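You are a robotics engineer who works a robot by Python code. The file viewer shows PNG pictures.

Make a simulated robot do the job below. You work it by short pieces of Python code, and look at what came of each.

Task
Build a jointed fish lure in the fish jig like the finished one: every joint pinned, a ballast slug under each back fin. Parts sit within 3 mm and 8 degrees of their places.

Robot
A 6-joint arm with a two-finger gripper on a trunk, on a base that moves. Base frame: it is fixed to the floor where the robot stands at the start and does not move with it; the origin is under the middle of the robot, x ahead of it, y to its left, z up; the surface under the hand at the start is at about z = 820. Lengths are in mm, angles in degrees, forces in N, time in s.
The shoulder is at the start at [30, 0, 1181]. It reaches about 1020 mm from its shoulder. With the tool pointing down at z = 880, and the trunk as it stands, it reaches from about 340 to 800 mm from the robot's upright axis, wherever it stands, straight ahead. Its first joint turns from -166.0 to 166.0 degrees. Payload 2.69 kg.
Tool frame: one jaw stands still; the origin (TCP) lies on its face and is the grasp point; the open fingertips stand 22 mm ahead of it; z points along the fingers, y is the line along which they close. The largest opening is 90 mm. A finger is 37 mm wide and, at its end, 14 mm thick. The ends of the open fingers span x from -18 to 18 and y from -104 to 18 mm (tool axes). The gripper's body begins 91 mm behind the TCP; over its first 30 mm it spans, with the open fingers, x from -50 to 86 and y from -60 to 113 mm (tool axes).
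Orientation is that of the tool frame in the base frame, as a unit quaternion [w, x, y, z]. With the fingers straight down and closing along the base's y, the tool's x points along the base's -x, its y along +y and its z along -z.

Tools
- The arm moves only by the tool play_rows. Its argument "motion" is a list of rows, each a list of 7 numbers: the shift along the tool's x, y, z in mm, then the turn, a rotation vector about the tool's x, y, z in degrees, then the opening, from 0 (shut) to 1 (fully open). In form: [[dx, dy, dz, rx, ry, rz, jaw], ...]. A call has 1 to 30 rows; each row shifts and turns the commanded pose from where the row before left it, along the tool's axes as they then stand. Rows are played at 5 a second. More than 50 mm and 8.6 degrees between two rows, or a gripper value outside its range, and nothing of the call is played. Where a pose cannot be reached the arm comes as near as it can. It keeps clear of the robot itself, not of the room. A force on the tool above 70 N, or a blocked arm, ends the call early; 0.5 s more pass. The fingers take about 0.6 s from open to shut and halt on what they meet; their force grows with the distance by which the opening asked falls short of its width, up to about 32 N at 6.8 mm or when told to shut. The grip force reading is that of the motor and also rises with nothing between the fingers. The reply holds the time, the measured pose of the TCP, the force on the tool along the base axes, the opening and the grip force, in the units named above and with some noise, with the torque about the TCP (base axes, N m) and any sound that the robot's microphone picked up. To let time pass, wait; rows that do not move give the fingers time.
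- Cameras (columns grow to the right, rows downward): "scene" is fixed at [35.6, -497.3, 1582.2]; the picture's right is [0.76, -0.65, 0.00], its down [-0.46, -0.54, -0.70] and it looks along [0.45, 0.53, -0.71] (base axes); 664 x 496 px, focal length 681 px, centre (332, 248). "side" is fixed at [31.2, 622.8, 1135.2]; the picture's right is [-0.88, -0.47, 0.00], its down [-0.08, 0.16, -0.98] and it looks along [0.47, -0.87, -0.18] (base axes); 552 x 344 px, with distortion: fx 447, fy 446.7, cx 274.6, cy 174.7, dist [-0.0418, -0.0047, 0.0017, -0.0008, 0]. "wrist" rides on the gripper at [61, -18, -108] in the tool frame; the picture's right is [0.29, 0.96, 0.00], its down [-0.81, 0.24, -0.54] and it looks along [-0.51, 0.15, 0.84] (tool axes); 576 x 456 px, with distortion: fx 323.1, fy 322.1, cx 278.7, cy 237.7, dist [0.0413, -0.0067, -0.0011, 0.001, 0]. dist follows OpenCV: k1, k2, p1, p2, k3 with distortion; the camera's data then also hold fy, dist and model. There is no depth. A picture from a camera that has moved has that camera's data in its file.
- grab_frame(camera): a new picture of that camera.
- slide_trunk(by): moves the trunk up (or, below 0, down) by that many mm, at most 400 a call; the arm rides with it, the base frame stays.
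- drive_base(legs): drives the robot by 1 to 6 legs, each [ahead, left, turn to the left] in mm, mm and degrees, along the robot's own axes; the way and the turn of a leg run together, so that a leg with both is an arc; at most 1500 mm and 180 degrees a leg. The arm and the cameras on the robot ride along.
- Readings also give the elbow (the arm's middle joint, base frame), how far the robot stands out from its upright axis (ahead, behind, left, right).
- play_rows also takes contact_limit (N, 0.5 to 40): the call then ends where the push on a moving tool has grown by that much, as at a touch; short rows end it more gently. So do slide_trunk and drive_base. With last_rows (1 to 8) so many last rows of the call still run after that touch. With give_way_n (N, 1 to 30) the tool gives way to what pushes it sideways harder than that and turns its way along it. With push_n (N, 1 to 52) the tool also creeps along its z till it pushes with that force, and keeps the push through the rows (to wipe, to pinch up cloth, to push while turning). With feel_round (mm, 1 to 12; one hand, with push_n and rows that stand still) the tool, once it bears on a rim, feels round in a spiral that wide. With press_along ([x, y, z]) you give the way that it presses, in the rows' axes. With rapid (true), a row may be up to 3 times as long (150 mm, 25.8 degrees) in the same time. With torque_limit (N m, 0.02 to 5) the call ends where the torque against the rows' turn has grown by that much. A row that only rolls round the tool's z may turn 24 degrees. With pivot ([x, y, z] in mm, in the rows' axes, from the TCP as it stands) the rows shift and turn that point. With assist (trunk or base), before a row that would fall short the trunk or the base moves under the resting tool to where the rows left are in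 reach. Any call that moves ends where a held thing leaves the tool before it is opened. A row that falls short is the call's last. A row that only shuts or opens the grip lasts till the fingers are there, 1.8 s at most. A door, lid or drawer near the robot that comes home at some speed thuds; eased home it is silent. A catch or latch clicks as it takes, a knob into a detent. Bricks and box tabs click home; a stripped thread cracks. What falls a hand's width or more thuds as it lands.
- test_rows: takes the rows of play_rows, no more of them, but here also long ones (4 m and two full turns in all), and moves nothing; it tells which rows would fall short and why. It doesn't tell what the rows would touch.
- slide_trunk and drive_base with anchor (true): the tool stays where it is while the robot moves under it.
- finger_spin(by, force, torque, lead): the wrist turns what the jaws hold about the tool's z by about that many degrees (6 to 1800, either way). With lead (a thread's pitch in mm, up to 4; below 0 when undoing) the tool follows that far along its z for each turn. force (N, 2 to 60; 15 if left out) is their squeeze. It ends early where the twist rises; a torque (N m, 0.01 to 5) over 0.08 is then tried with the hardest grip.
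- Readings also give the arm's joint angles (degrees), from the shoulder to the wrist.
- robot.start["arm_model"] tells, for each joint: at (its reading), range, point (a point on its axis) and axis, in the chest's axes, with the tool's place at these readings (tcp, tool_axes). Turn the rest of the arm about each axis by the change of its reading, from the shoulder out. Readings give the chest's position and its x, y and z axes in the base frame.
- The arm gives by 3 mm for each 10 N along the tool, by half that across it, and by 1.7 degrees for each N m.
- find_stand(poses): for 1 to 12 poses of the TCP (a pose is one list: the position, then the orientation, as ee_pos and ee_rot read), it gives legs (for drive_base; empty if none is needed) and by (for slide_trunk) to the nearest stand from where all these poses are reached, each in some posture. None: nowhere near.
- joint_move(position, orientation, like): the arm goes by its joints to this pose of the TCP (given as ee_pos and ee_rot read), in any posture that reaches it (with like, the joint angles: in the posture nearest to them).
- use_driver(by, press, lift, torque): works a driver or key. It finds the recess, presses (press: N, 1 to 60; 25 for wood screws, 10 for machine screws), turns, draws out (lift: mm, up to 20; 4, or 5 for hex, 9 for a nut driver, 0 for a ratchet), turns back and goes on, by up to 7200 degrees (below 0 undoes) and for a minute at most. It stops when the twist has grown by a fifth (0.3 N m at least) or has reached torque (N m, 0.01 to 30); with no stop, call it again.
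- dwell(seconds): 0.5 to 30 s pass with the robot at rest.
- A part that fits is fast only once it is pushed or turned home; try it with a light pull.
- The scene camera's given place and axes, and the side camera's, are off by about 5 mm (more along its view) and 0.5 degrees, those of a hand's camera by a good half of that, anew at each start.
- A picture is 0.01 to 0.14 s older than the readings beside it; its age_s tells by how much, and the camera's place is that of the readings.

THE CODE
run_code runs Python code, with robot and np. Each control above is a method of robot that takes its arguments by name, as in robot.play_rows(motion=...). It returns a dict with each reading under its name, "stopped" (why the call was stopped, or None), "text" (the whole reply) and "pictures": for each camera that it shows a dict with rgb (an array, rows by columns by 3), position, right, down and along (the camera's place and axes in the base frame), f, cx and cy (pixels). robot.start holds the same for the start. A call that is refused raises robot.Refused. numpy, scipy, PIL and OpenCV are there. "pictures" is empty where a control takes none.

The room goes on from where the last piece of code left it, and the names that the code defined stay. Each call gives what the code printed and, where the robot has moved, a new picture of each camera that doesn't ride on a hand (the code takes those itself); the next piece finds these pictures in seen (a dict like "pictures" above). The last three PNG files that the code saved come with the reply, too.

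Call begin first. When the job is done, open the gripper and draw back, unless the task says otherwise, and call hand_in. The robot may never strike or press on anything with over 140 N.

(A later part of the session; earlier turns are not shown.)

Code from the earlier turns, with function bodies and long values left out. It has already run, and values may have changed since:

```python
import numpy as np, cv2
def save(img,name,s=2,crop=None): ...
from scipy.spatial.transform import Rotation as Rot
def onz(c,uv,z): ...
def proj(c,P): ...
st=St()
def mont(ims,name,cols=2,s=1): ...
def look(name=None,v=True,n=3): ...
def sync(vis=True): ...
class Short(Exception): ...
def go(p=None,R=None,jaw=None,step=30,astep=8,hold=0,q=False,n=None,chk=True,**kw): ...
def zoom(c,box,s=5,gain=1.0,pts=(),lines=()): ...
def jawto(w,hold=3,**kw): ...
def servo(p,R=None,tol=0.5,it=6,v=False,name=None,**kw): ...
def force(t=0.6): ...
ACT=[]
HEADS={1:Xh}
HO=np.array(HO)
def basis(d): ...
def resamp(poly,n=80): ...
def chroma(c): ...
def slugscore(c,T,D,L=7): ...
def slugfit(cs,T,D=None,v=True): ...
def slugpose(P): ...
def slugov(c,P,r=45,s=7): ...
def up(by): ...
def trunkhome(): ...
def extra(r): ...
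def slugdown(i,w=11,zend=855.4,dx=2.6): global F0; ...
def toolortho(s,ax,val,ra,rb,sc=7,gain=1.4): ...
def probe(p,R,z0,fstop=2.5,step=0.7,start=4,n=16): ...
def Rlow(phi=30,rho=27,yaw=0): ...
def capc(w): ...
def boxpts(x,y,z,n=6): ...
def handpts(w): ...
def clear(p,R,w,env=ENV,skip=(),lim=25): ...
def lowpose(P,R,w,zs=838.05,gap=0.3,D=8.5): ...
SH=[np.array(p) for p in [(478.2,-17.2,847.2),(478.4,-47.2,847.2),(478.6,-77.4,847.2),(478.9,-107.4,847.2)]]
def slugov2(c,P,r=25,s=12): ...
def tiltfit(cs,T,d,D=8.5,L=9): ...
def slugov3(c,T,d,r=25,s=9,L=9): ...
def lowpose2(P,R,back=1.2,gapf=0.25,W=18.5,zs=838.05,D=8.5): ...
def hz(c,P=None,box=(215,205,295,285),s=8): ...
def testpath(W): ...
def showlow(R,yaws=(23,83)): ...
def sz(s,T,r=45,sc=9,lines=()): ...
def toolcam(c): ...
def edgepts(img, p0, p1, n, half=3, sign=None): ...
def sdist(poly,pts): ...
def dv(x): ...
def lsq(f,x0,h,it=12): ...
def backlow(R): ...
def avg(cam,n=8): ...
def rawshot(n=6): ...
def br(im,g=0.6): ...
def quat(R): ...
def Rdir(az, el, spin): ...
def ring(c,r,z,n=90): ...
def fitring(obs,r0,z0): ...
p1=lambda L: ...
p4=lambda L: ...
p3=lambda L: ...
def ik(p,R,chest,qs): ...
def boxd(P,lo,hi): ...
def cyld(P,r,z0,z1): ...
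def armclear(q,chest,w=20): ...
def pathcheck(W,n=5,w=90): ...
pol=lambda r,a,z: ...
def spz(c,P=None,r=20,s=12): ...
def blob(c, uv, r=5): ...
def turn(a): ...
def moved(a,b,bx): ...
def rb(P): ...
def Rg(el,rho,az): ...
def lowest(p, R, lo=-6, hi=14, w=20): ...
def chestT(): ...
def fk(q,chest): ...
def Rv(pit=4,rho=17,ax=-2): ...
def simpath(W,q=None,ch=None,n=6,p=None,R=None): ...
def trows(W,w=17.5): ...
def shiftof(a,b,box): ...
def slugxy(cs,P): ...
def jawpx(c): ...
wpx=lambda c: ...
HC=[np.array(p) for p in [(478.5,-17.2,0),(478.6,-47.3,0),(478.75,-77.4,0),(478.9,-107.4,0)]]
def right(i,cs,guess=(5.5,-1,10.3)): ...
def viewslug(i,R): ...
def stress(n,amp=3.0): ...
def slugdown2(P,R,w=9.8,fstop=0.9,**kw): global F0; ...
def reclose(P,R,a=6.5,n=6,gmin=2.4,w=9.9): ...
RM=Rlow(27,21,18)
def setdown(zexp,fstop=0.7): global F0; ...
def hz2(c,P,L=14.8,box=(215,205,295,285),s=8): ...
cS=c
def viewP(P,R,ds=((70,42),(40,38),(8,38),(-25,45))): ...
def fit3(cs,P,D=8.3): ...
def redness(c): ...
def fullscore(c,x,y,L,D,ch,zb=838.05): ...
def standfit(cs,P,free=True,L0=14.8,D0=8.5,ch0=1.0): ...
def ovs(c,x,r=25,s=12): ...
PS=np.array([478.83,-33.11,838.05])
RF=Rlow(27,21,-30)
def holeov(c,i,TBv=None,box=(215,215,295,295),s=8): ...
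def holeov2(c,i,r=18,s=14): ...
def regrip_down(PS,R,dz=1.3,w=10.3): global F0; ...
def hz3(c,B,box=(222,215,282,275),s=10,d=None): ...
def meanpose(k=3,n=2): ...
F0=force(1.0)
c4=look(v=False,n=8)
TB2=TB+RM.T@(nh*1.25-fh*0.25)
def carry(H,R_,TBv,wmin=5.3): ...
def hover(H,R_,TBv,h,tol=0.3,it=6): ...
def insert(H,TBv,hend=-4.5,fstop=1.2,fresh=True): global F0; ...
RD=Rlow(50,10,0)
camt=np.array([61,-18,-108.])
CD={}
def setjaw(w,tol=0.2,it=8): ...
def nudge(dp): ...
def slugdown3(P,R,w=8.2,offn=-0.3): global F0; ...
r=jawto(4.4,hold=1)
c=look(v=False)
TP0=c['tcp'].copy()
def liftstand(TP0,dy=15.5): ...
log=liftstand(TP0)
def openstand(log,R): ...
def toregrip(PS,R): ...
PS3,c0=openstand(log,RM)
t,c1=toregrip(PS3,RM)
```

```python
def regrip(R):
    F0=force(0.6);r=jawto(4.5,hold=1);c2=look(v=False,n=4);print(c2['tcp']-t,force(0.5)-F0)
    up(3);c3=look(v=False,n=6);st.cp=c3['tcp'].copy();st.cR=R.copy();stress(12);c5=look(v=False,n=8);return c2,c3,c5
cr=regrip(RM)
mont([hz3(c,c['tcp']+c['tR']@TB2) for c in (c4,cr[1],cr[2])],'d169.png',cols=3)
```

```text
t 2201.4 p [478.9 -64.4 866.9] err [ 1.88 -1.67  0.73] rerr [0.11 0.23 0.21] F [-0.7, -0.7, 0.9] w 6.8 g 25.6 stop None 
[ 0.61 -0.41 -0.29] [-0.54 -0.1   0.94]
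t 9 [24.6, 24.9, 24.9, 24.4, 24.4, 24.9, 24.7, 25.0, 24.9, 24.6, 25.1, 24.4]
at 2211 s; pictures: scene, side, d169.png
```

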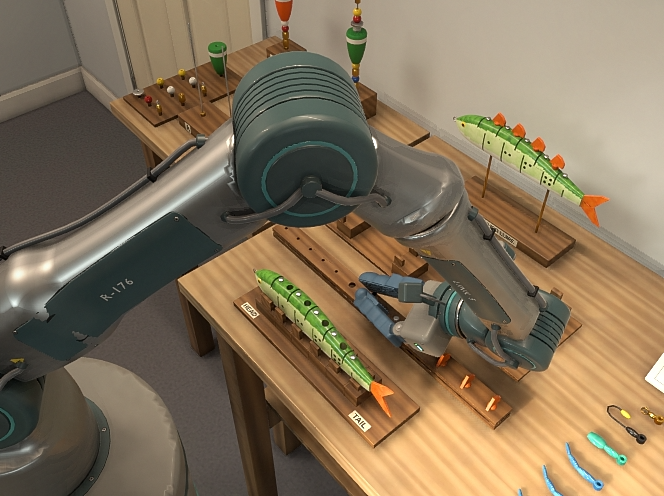

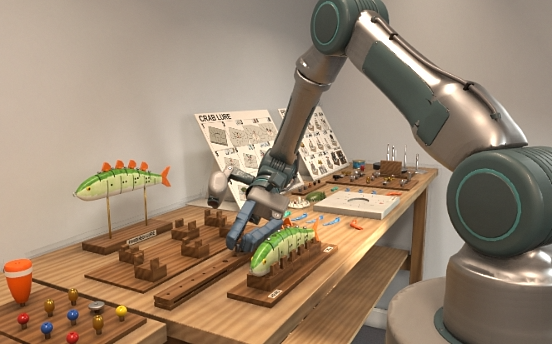

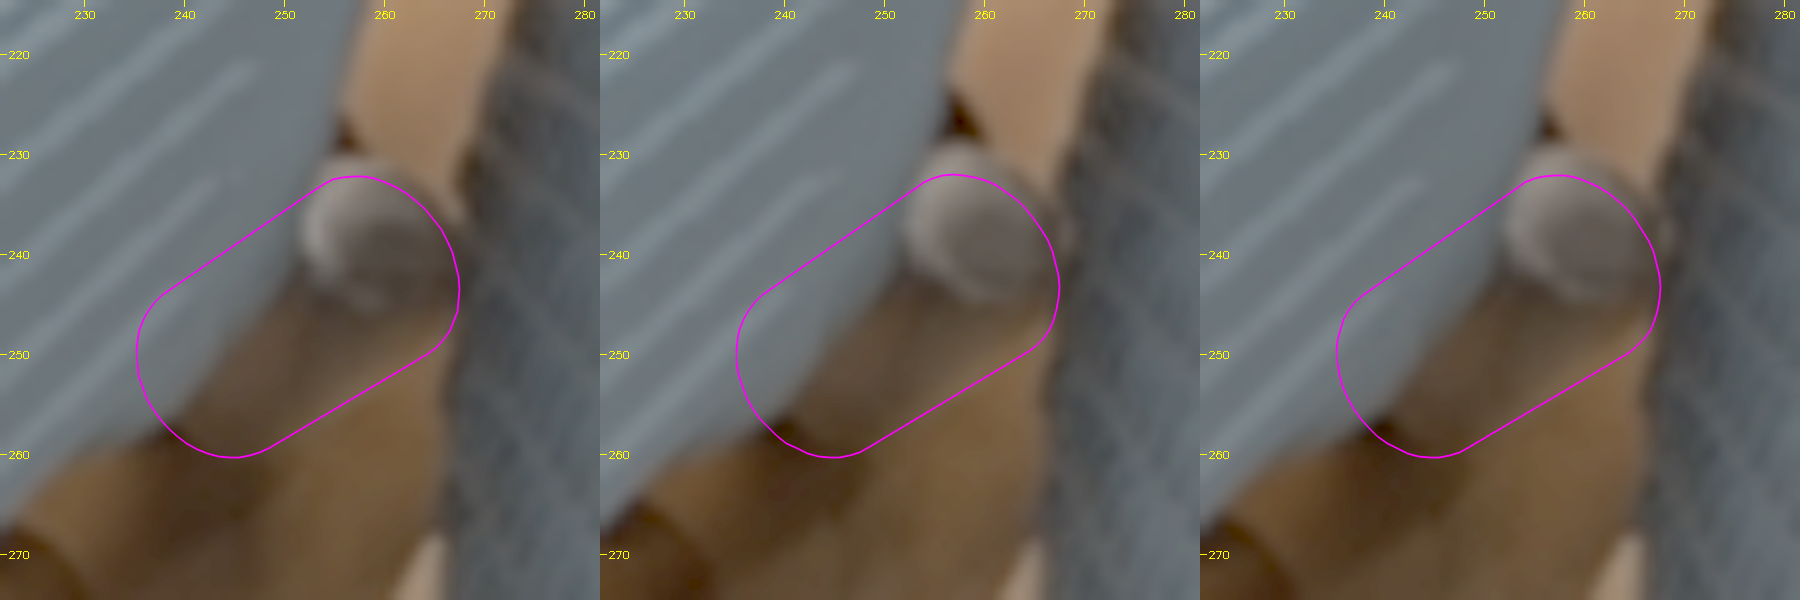

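```python
H4=np.array([374.4,-118.6,887.63]);HO[3]=H4;HO[2]=np.array([374.65,-82.9,898.78])
TB3=TB2+RM.T@np.array([0,0,0.3])
p=carry(H4,RF,TB3)
go(p+[0,0,12],step=10,q=True,hold=1)
c=hover(H4,RF,TB3,5.0)
log=insert(H4,TB3,hend=2.2)
mont([holeov(c,3,TB3),holeov(log[-1],3,TB3)],'h170.png',cols=2)
```

```text
up 6.8 24.4 | turn 6.8 25.0 | over 6.8 24.8 | hover e [-0.17 -0.25 -0.03] rot [-0.27 -0.17  0.2 ] it 1 6.8 24.7
[-0.04 -0.45  3.49] [0.   0.1  0.19] 6.8 24.8
[-0.18 -0.44  1.47] [ 0.    0.32 -0.23] 6.8 23.7
at 2223 s; pictures: scene, side, h170.png
```

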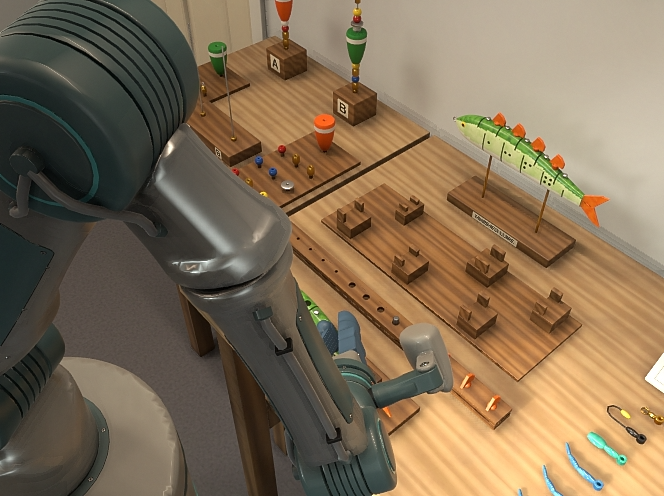

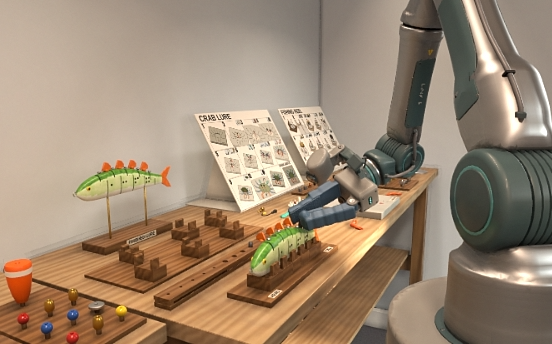

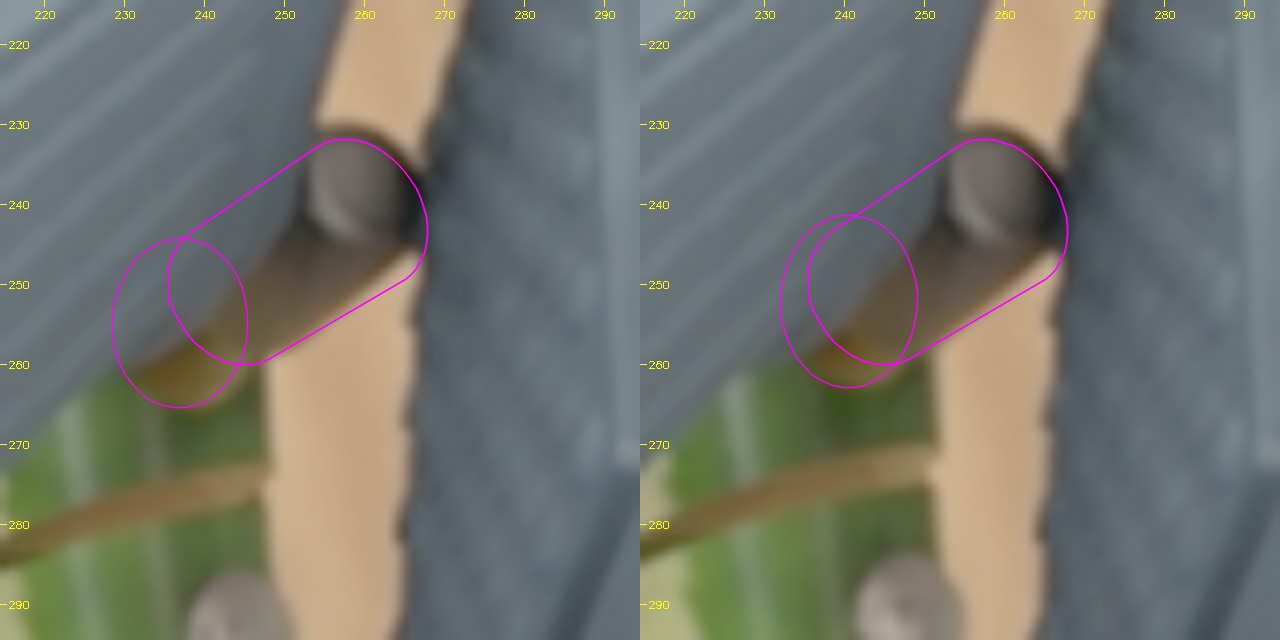

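```python
log=insert(H4,TB3,hend=-6.3,fstop=1.4,fresh=False)
mont([holeov(c,3,TB3) for c in (log[len(log)//2],log[-1])],'h171.png',cols=2)
```

```text
[-0.14 -0.49  1.49] [ 0.17 -0.27  0.79] 6.8 24.5
[-0.31 -0.51  0.48] [0.31 0.   0.01] 6.8 24.5
[-0.41 -0.59 -0.47] [ 0.24 -0.09  0.06] 6.8 24.0
[-0.4 -0.6 -0.5] [-0.08 -0.36  0.01] 6.8 24.9
[-0.52 -0.69 -1.51] [-0.03 -0.04  0.69] 6.8 24.3
[-0.02 -0.13 -2.57] [-0.23 -0.51  0.18] 6.8 24.5
[ 0.2  -0.42 -3.08] [-0.25  0.21  0.18] 6.8 24.8
[ 0.06 -0.44 -4.13] [-0.14 -0.07  0.13] 6.8 24.6
[ 0.06 -0.41 -4.1 ] [-0.06  0.06 -0.02] 6.8 24.6
[ 0.   -0.46 -5.16] [-0.08  0.25 -0.08] 6.8 24.4
[-0.32 -0.62 -5.93] [-0.75 -0.14  0.96] 6.8 24.4
[-0.17 -0.67 -6.01] [-0.67 -0.58  0.98] 6.8 24.8
at 2235 s; pictures: scene, side, h171.png
```

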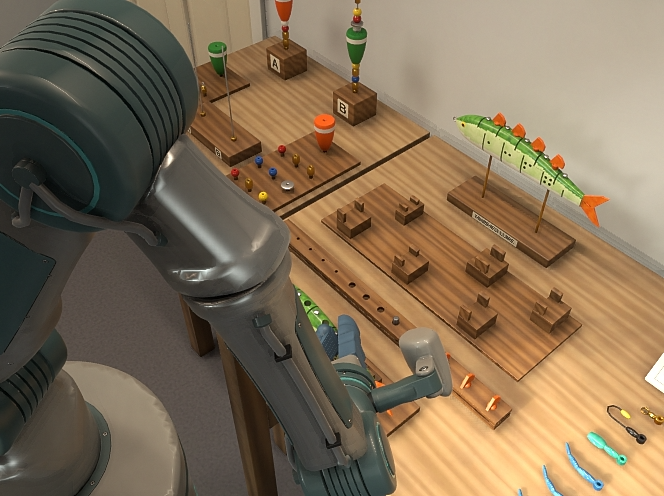

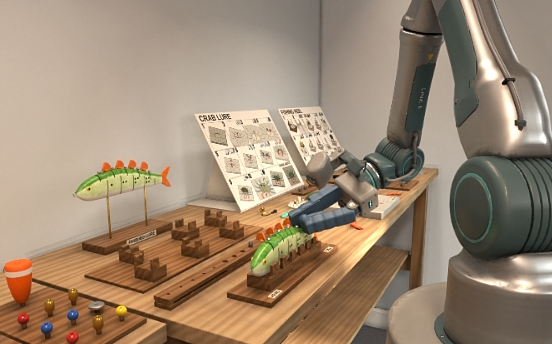

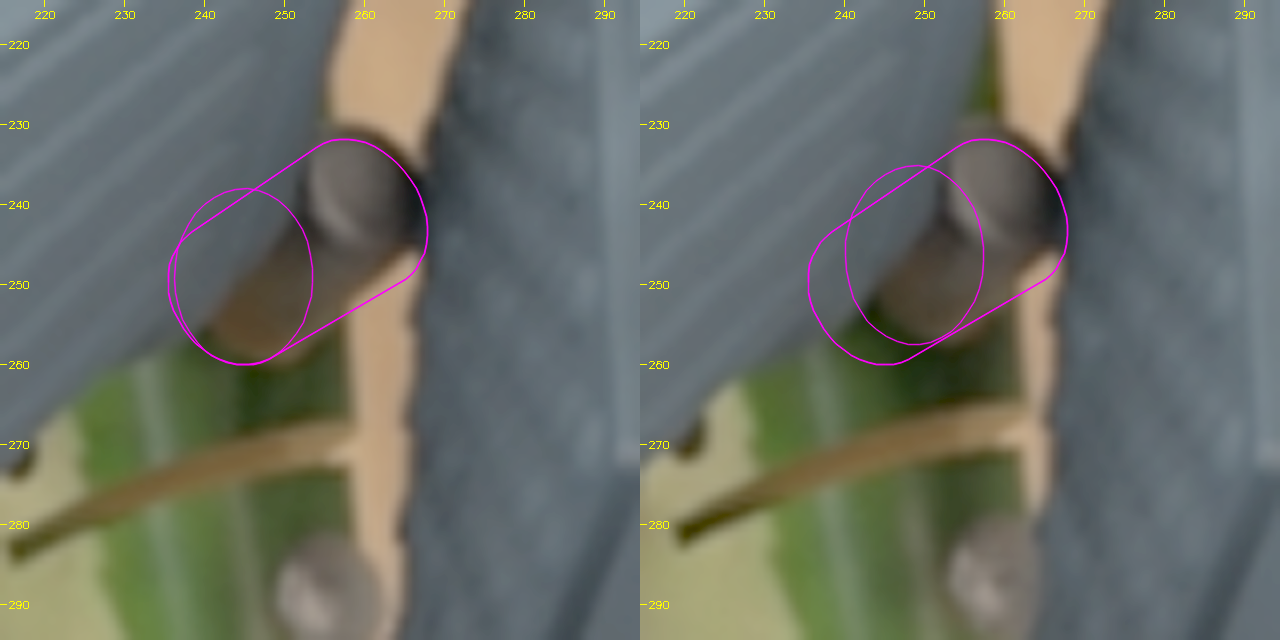

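```python
r=jawto(10,hold=3);c=look(v=False,n=4)
up(6);c2=look(v=False,n=4)
mont([holeov(c,3),holeov(c2,3)],'h172.png',cols=2)
```

```text
t 2236.0 p [ 371.7 -118.4  909.5] err [-1.14 -1.83  0.35] rerr [-0.25  0.05  0.21] F [-2.4, -1.7, 0.7] w 9.1 g 0.0 stop None
at 2237 s; pictures: scene, side, h172.png
```

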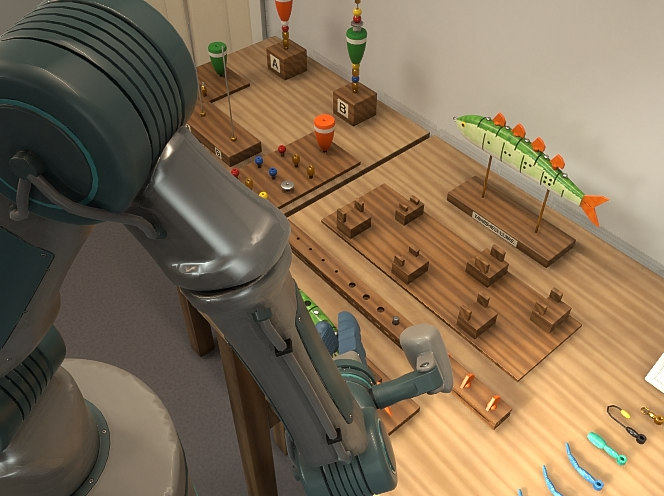

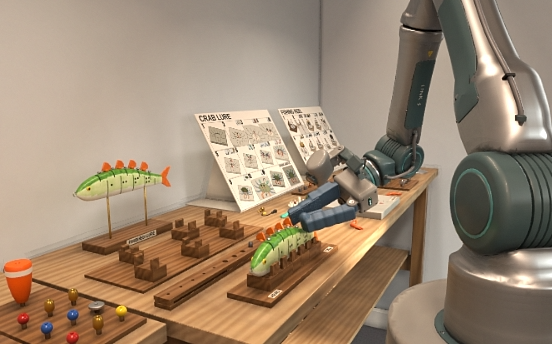

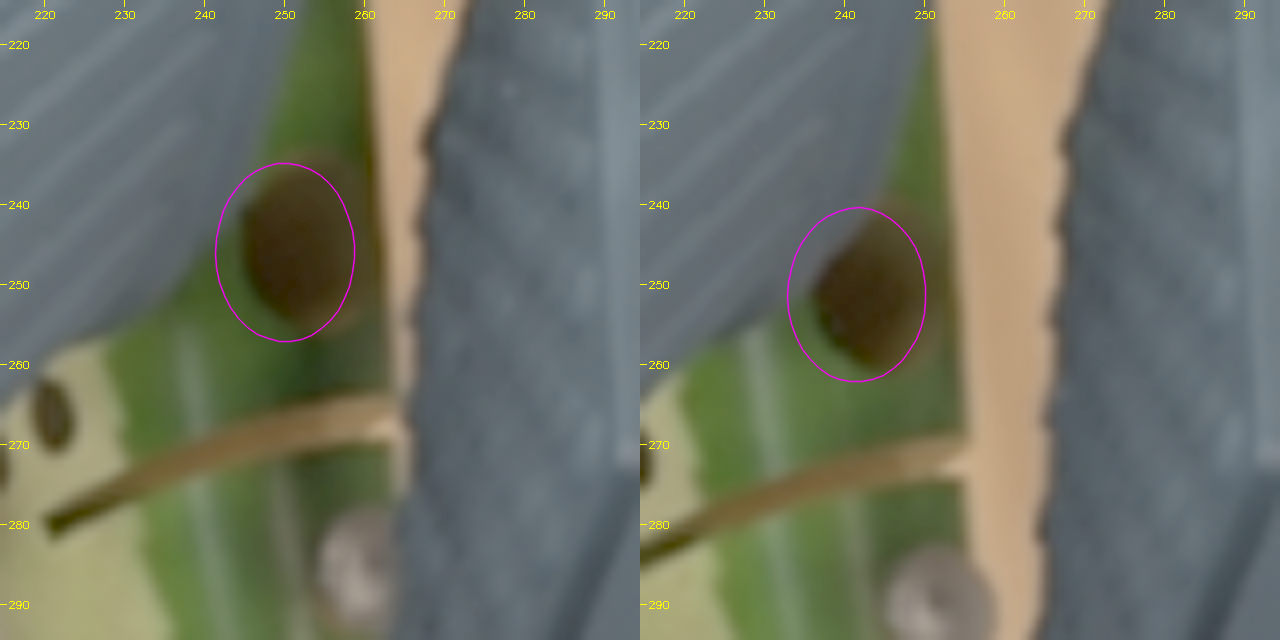

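```python
up(25);sync();trunkhome()
if ('s',4) in ACT: ACT.remove(('s',4))
def topview(i,z=950.):
    H=np.array(HO[i]);off=RD@camt;p=np.array([H[0]-off[0],H[1]-off[1]+8,z])
    go([st.cp[0],st.cp[1],max(st.cp[2],z)],q=True);go([p[0],p[1],st.cp[2]],RD,q=True,astep=6);sync();servo(p,RD,tol=2);return look(v=False,n=8)
go([st.cp[0],st.cp[1],970],q=True);jawto(45,q=True)
c=topview(3);c2=topview(2)
def fishov(c,box=(90,100,260,450),s=3):
    th=np.linspace(0,2*np.pi,30);L=[proj(c,np.array(h)+np.c_[np.cos(th),np.sin(th),0*th]*4.7) for h in list(HO)+list(HEADS)]
    return zoom(c,box,s,1.4,lines=L)
mont([holeov2(c,3,20,12),holeov2(c2,2,20,12)],'h173.png',cols=2);mont([fishov(CD[2],(70,30,240,450)),fishov(c2,(70,30,240,450))],'h173b.png',cols=2)
```

```text
servo [413.   -88.57 951.22] e [-0.3  -0.67  1.22] rot [ 0.33 -0.21 -0.07] n 112 33 sd 0.19 it 0 F [-0.02, 0.13, -0.19] w 44.5
servo [414.74 -51.94 950.47] e [1.19 0.27 0.47] rot [-0.38 -0.07  0.  ] n 125 69 sd 0.19 it 0 F [0.07, 0.22, -0.1] w 44.5
at 2246 s; pictures: scene, side, h173.png, h173b.png
```

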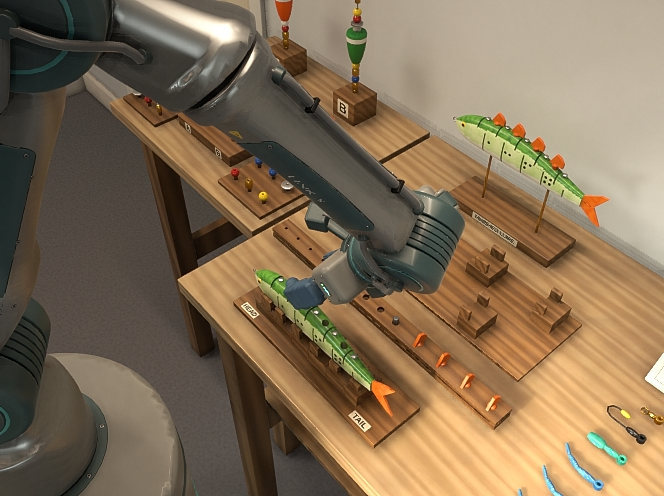

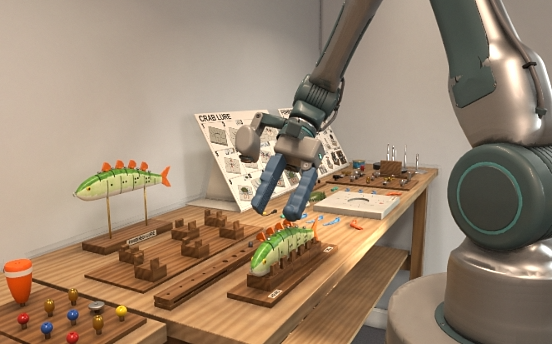

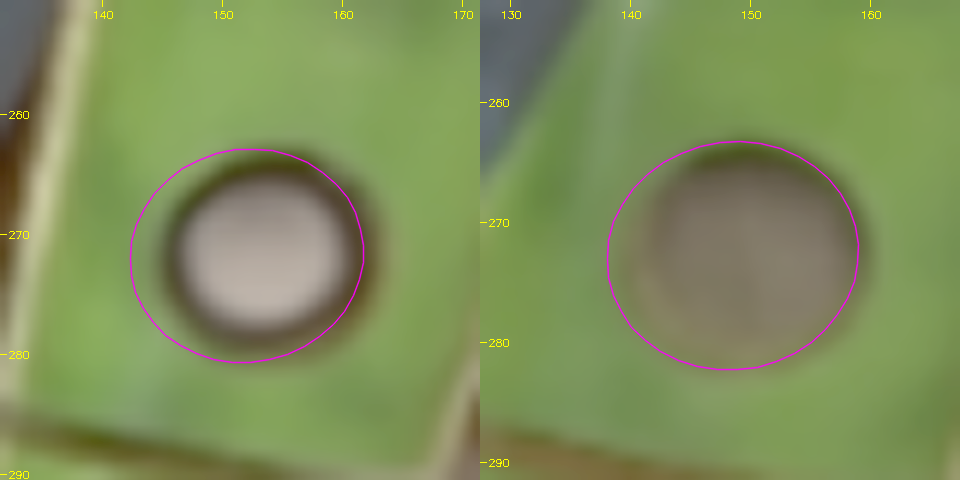

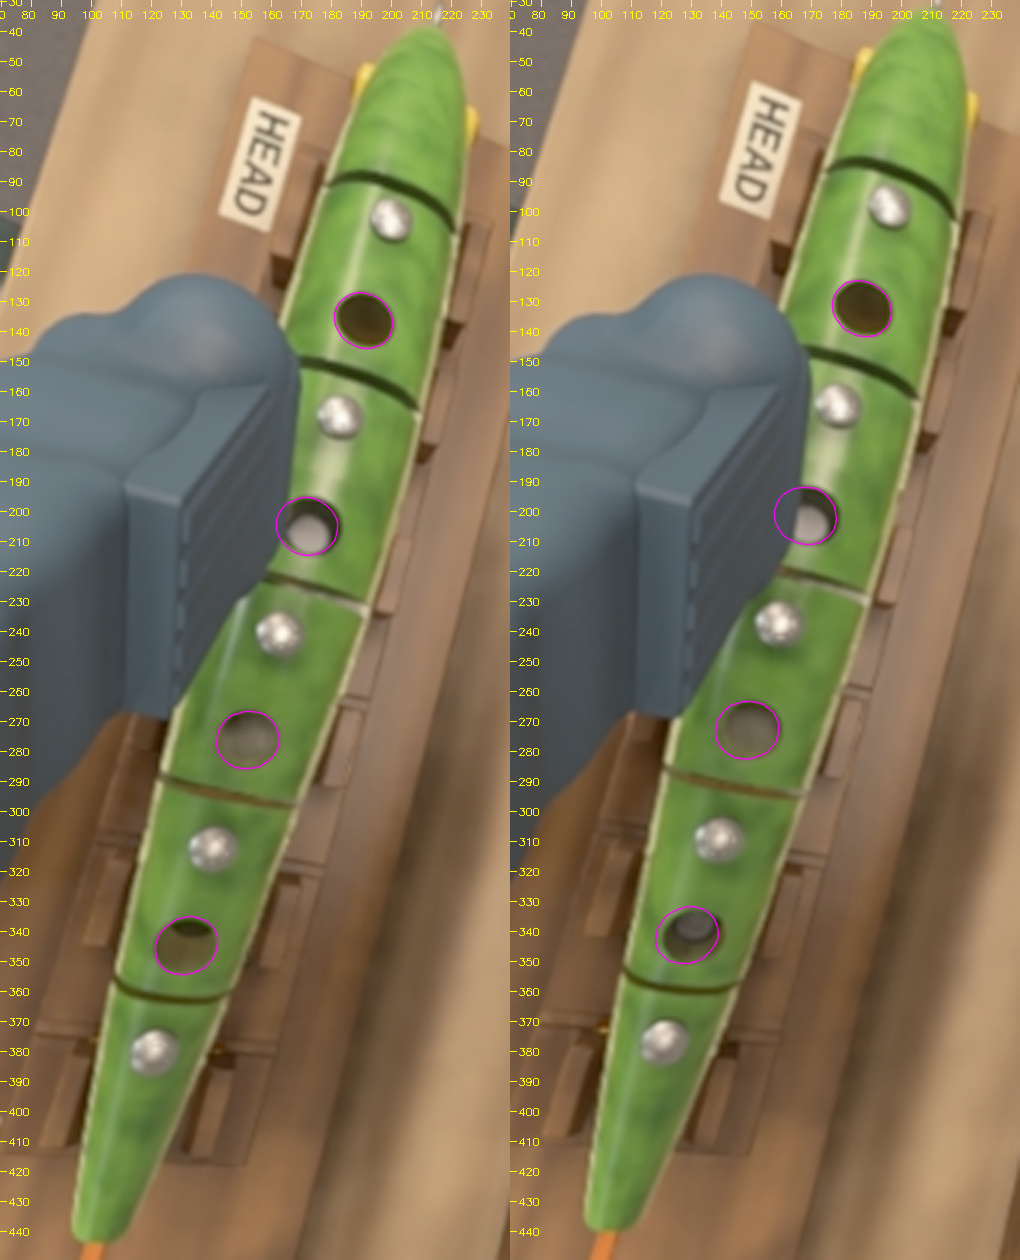

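```python
HO[3]=onz(c,(154.2,272.2),HO[3][2]);HO[2]=onz(c2,(149.9,273.2),HO[2][2]);print(HO)
c1=topview(0);a1=holeov2(c1,0,25,12)
R4=Rlow(27,21,21)
go([st.cp[0],st.cp[1],965],q=True)
SH[3]=np.r_[HC[3][:2],847.2];cs=viewslug(3,R4)
a=[slugov2(c,SH[3]) for c in cs[:2]]
log=slugdown3(SH[3],R4)
mont([a1]+a+[hz(c,SH[3],s=7,box=(212,202,298,288))[:600,:600] for c in log[-3:]],'d174.png',cols=3)
```

```text
[[ 374.17  -10.94  904.9 ]
 [ 374.36  -47.25  905.19]
 [ 375.24  -82.94  898.78]
 [ 375.41 -118.55  887.63]]
servo [412.5   20.72 949.71] e [-0.57  0.97 -0.29] rot [ 0.29 -0.01 -0.05] n 126 127 sd 0.22 it 0 F [0.18, 0.41, -0.1] w 44.5
servo [485.16 -36.6  893.38] e [ 0.16  0.8  -1.62] rot [ 0.17  0.19 -0.08] n 141 153 sd 0.16 it 0 F [0.21, 0.68, -0.93] w 34.4
servo [485.14 -68.04 893.16] e [ 0.14 -0.64  1.16] rot [ 0.14  0.16 -0.17] n 130 178 sd 0.13 it 0 F [-0.2, -0.67, 0.66] w 34.4
servo [ 484.26 -100.08  892.33] e [-0.74 -0.68  0.33] rot [ 0.11  0.13 -0.15] n 135 127 sd 0.15 it 0 F [-0.33, -0.47, 0.05] w 34.4
slug [ 478.99 -107.83  847.2 ]
target [ 476.67 -108.08  862.69] [('fixed', 'strip', 0.5), ('fixed', 'fin0', 7.1), ('fixedback', 'strip', 7.3), ('moving', 'strip', 1.1), ('moving', 'fin0', 3.0), ('motor', 'fin1', 4.8), ('box', 'fin1', 4.4), ('blob', 'cradlewall', 5.5)]
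jaw 8.3 asked 8.14 tries 2
servo [ 476.8  -108.41  874.97] e [-0.08 -0.43 -0.23] rot [ 0.19 -0.29 -0.1 ] n 86 95 sd 0.17 it 7 F [-0.34, -0.34, 0.14] w 8.3
 9.3:0.0 6.3:0.1 3.7:-0.3 (-0.79 -0.43) (-0.53 0.18) (0.24 0.41) (0.18 0.41) 2.4:0.1 0.5:-0.2 0.5:0.2 -0.3:1.9 | off [-0.27 -0.21 -0.26] along -0.33 [-1.06  0.06  1.92] 8.3
at 2285 s; pictures: scene, side, d174.png
```

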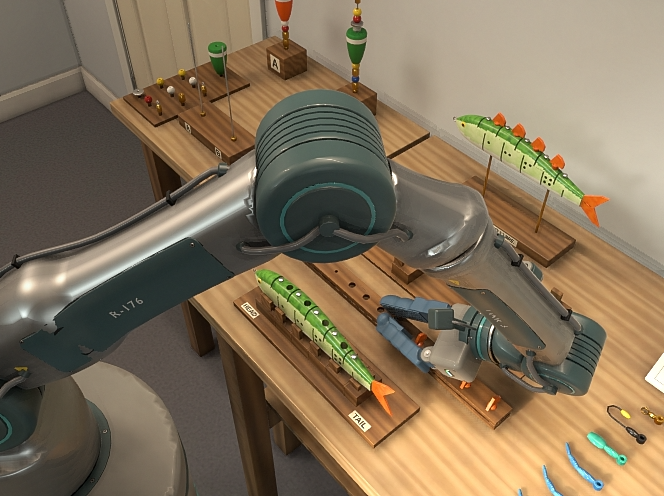

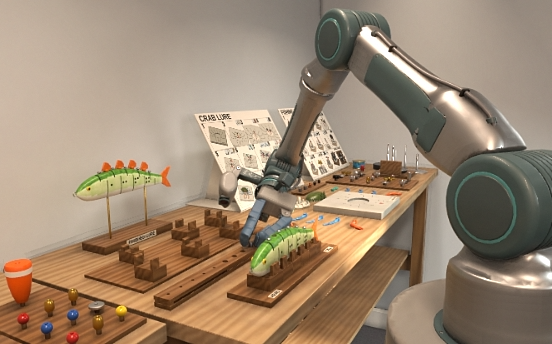

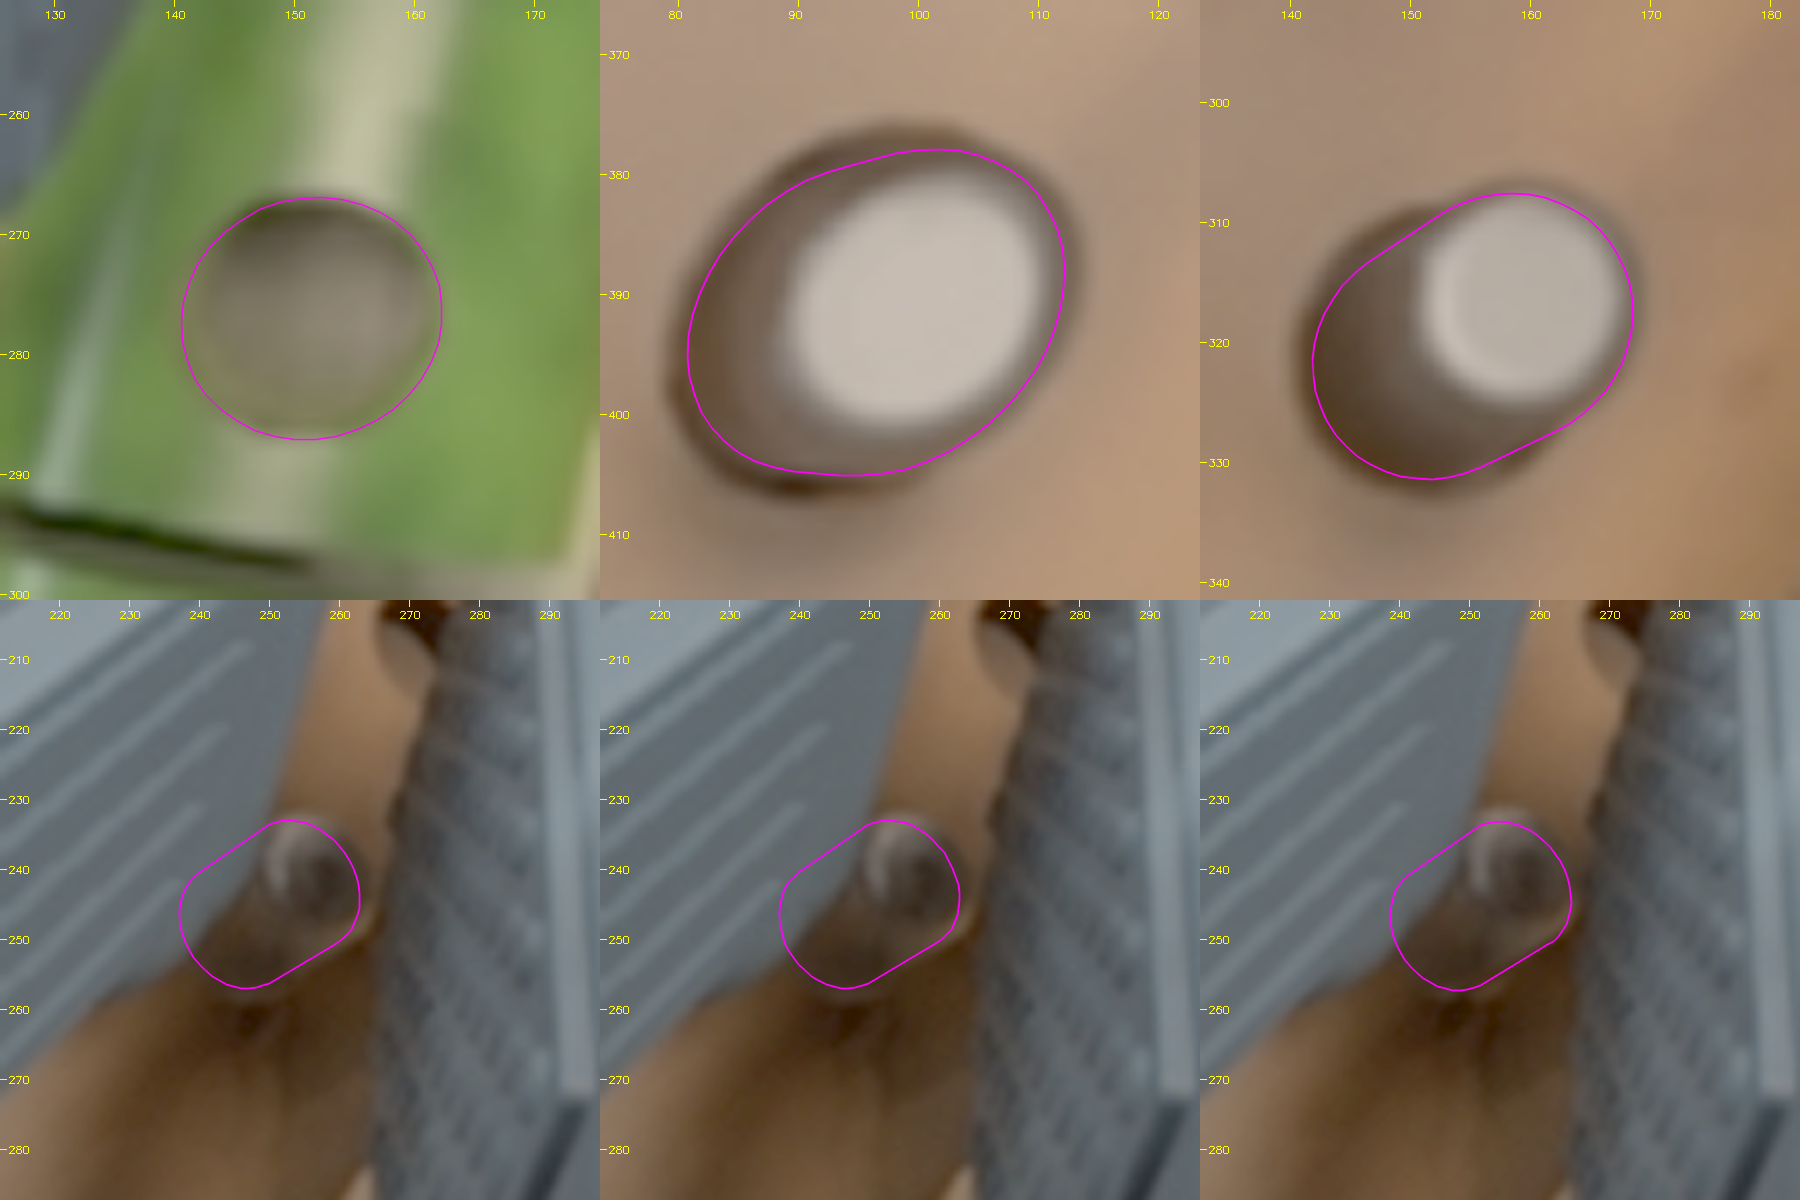

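```python
up(-0.6);print(force(0.6)-F0,st.last['gripper_width'],look(v=False)['tcp'])
r=jawto(4.4,hold=1);c=look(v=False);print(c['tcp'],wpx(c),r['gripper_width'],r['grip_force'],r['stopped']);TP0=c['tcp'].copy();log=[c]
save(hz(c,SH[3]),'d175.png',1)
```

```text
[0.18 0.15 0.57] 8.3 [ 476.35 -108.36  862.44]
 t 2287.3 p [ 478.8 -108.4  862.8] err [ 2.06 -0.34  0.64] rerr [ 0.25 -0.02 -0.05] F [0.1, 1.2, 3.2] w 5.5 g 26.8 stop None 
[ 477.46 -108.27  863.21] 6.3 5.5 26.8 None
at 2287 s; pictures: scene, side, d175.png
```

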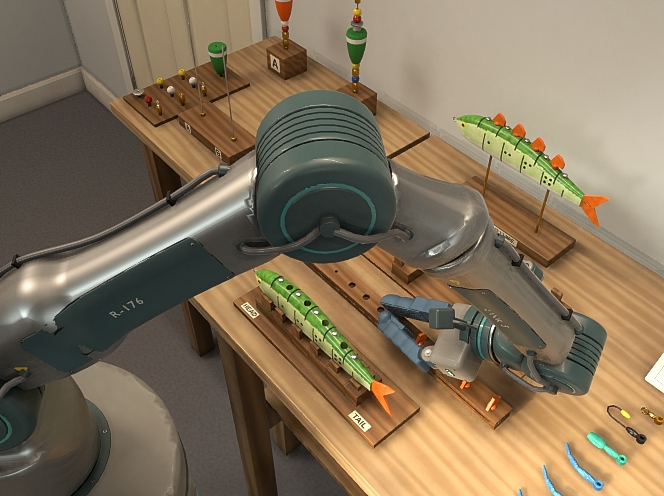

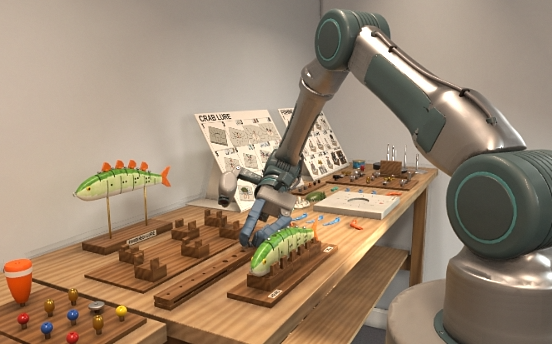

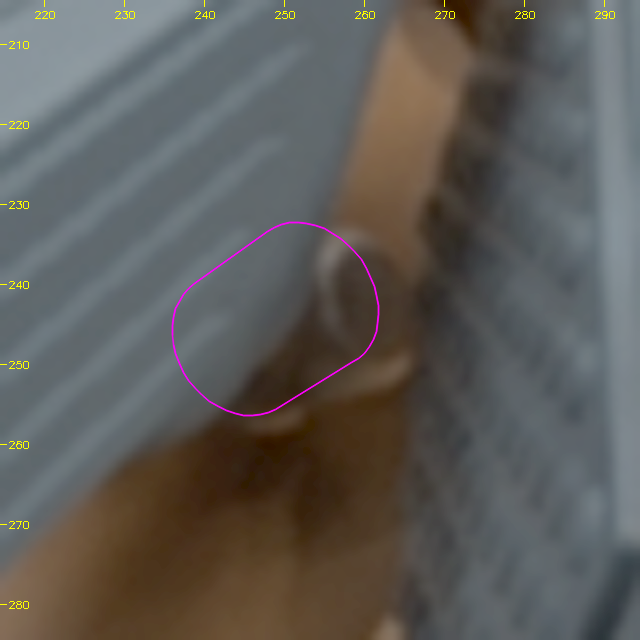

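```python
r=jawto(8.8,hold=2);c=look(v=False,n=5);print(c['tcp'],r['gripper_width'],force(1.0)-F0,st.last['wrist_torque'])
save(hz(c,SH[3]),'d176.png',1);save(c['rgb'],'d176w.png',2)
```

```text
t 2288.1 p [ 478.6 -108.3  862.8] err [ 1.86 -0.24  0.64] rerr [ 0.39  0.19 -0.  ] F [-1.7, 0.9, 3.2] w 7.8 g 0.6 stop None 
[ 476.39 -108.6   862.42] 7.8 [-1.78  0.68  2.44] [0.0, 0.1, -0.04]
at 2289 s; pictures: scene, side, d176.png, d176w.png
```

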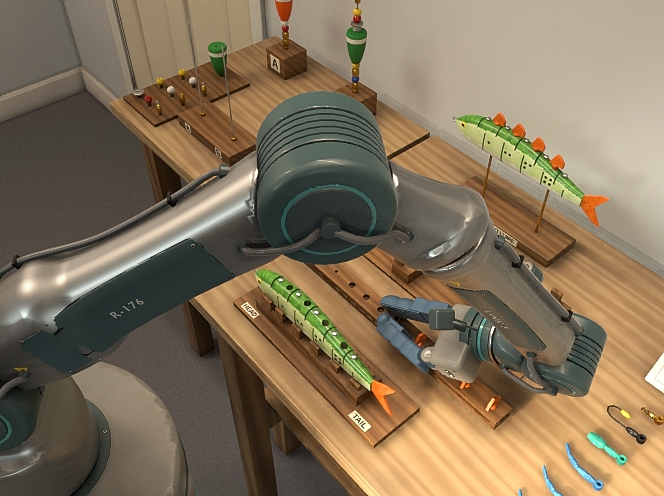

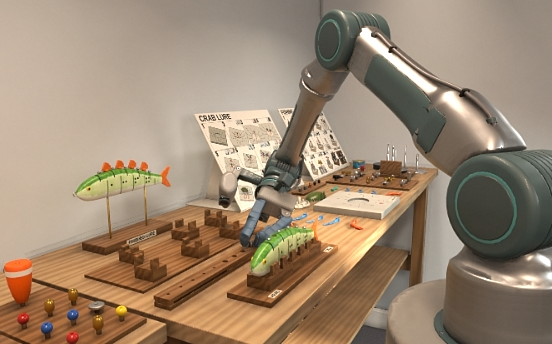

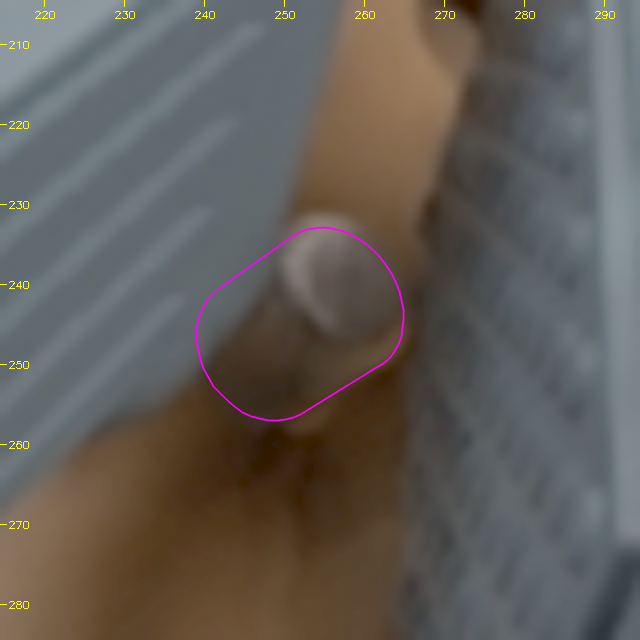

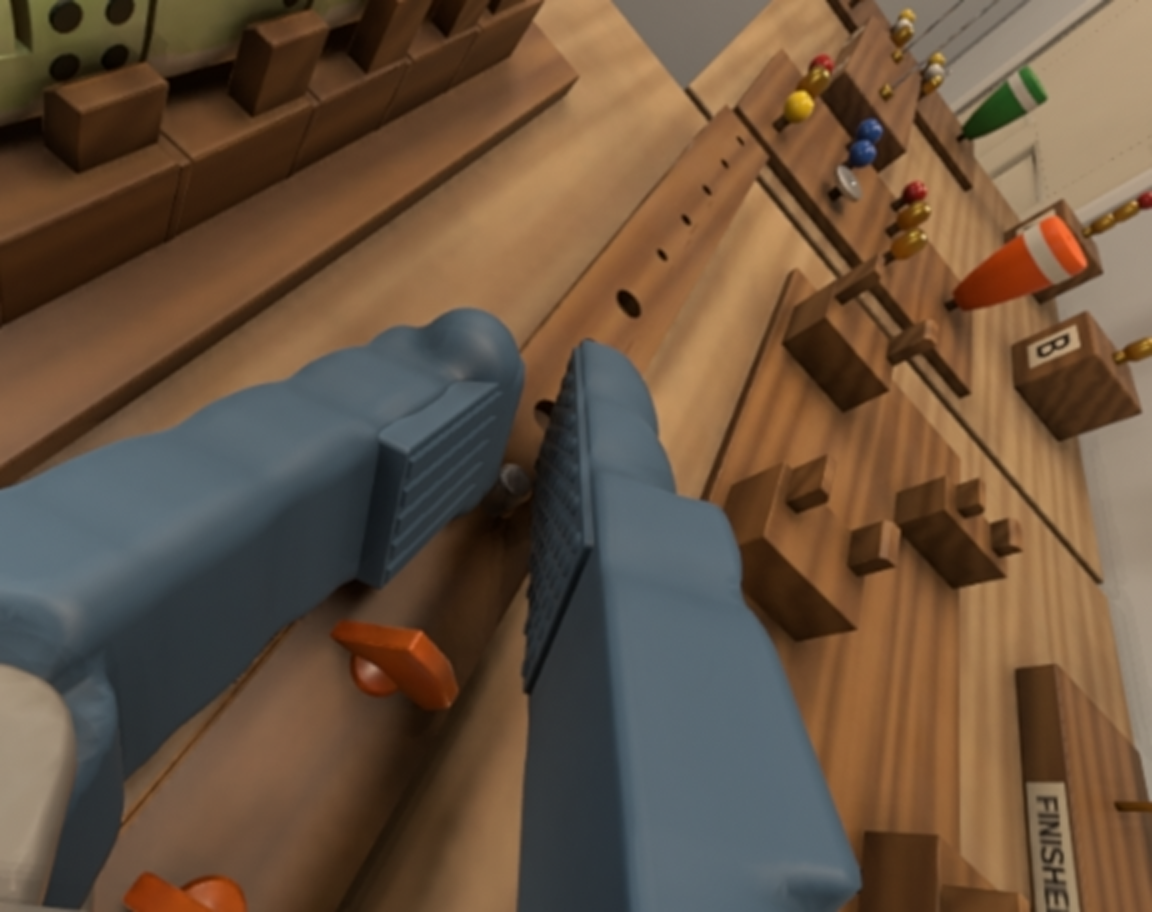

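```python
up(2.5);c=look(v=False);st.cp=c['tcp'].copy();st.cR=c['tR'].copy()
R4b=Rlow(27,22.5,21)
t,info=lowpose2(SH[3],R4b,back=1.0,gapf=.3);nh=R4b[:,1].copy();nh[2]=0;nh/=np.linalg.norm(nh);t=t-nh*0.6;print(t,info,clear(t-[0,0,.5],R4b,8,lim=6))
go([t[0]+0.3,t[1],st.cp[2]],R4b,hold=2,q=True,contact_limit=3)
F0=force(1.5);c=look(v=False);print(c['tcp']-t,np.degrees(Rot.from_matrix(c['tR']@R4b.T).as_rotvec()),st.last['gripper_width'])
log=[]
for k in range(9):
    up(-0.6);F=force(0.7)-F0;c=look(v=False);log.append(c);print(c['tcp']-t,F,st.last['gripper_width'])
    if F[2]>4.0 or np.linalg.norm(F)>6: break
mont([hz(c,SH[3]) for c in log[-2:]],'d177.png',cols=2)
```

```text
[ 476.03 -108.33  862.43] {'rim': array([-15.84,  -0.1 ,   7.4 ]), 'wc': np.float64(7.85), 'hs': np.float64(7.51)} [('fixed', 'strip', 0.0), ('moving', 'strip', 0.0), ('moving', 'fin0', 3.2), ('motor', 'fin1', 3.1), ('box', 'fin1', 3.7)]
[-0.05 -0.09  2.65] [-0.19 -0.04 -0.18] 7.8
[-0.02 -0.06  2.63] [ 0.06  0.02 -0.07] 7.8
[0.25 0.35 1.39] [ 0.13 -0.02 -0.14] 7.8
[-0.04  0.09  1.  ] [0.27 0.06 0.03] 7.8
[0.05 0.08 0.42] [-1.01 -0.13  2.1 ] 7.8
[-0.04  0.11  0.35] [-1.17 -0.2   2.68] 7.8
[-0.06  0.12  0.16] [-1.88  2.43  4.78] 7.8
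at 2299 s; pictures: scene, side, d177.png
```

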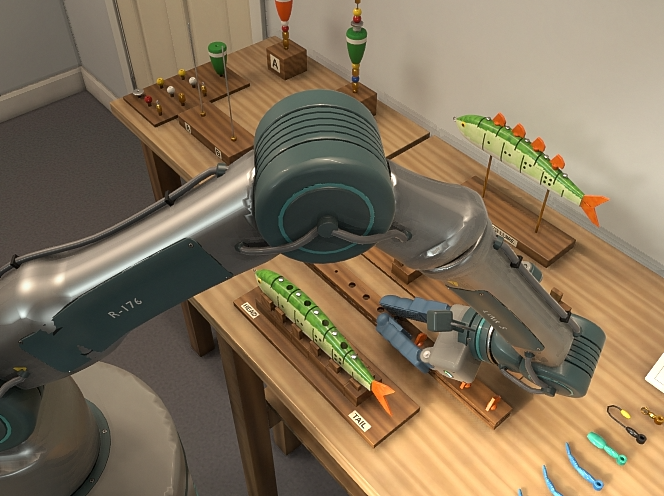

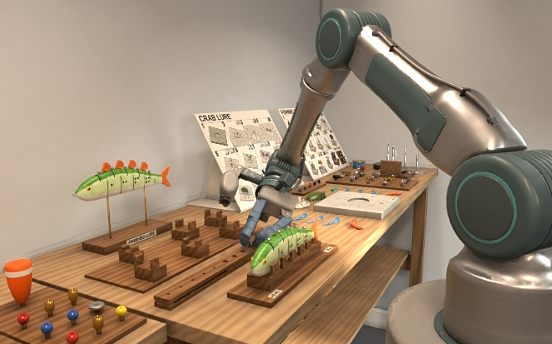

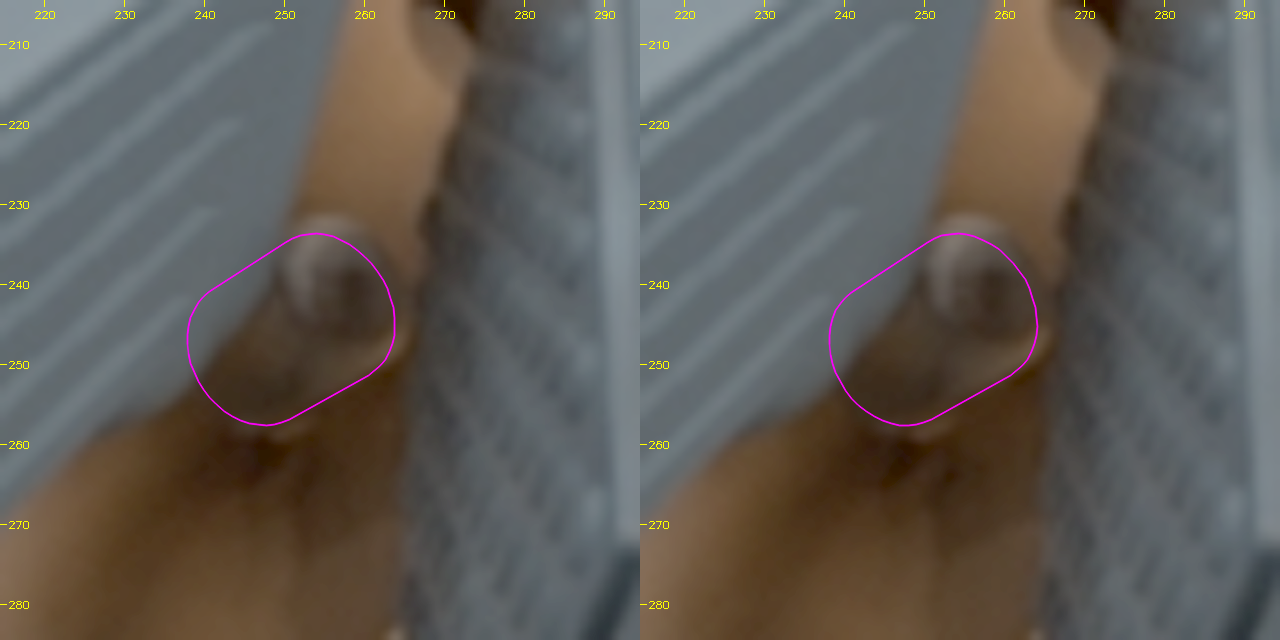

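```python
r=jawto(4.4,hold=1);c=look(v=False);print(c['tcp'],wpx(c),r['gripper_width'],r['grip_force'],r['stopped']);TP0=c['tcp'].copy();log=[c]
save(hz(c,SH[3]),'d178.png',1)
```

```text
t 2300.0 p [ 477.4 -108.8  863.2] err [ 1.07 -0.47  2.85] rerr [-0.37  0.25  0.4 ] F [-4.4, 1.3, 4.6] w 6.5 g 21.2 stop None 
[ 475.27 -108.16  862.22] 6.98 6.5 21.2 None
at 2300 s; pictures: scene, side, d178.png
```

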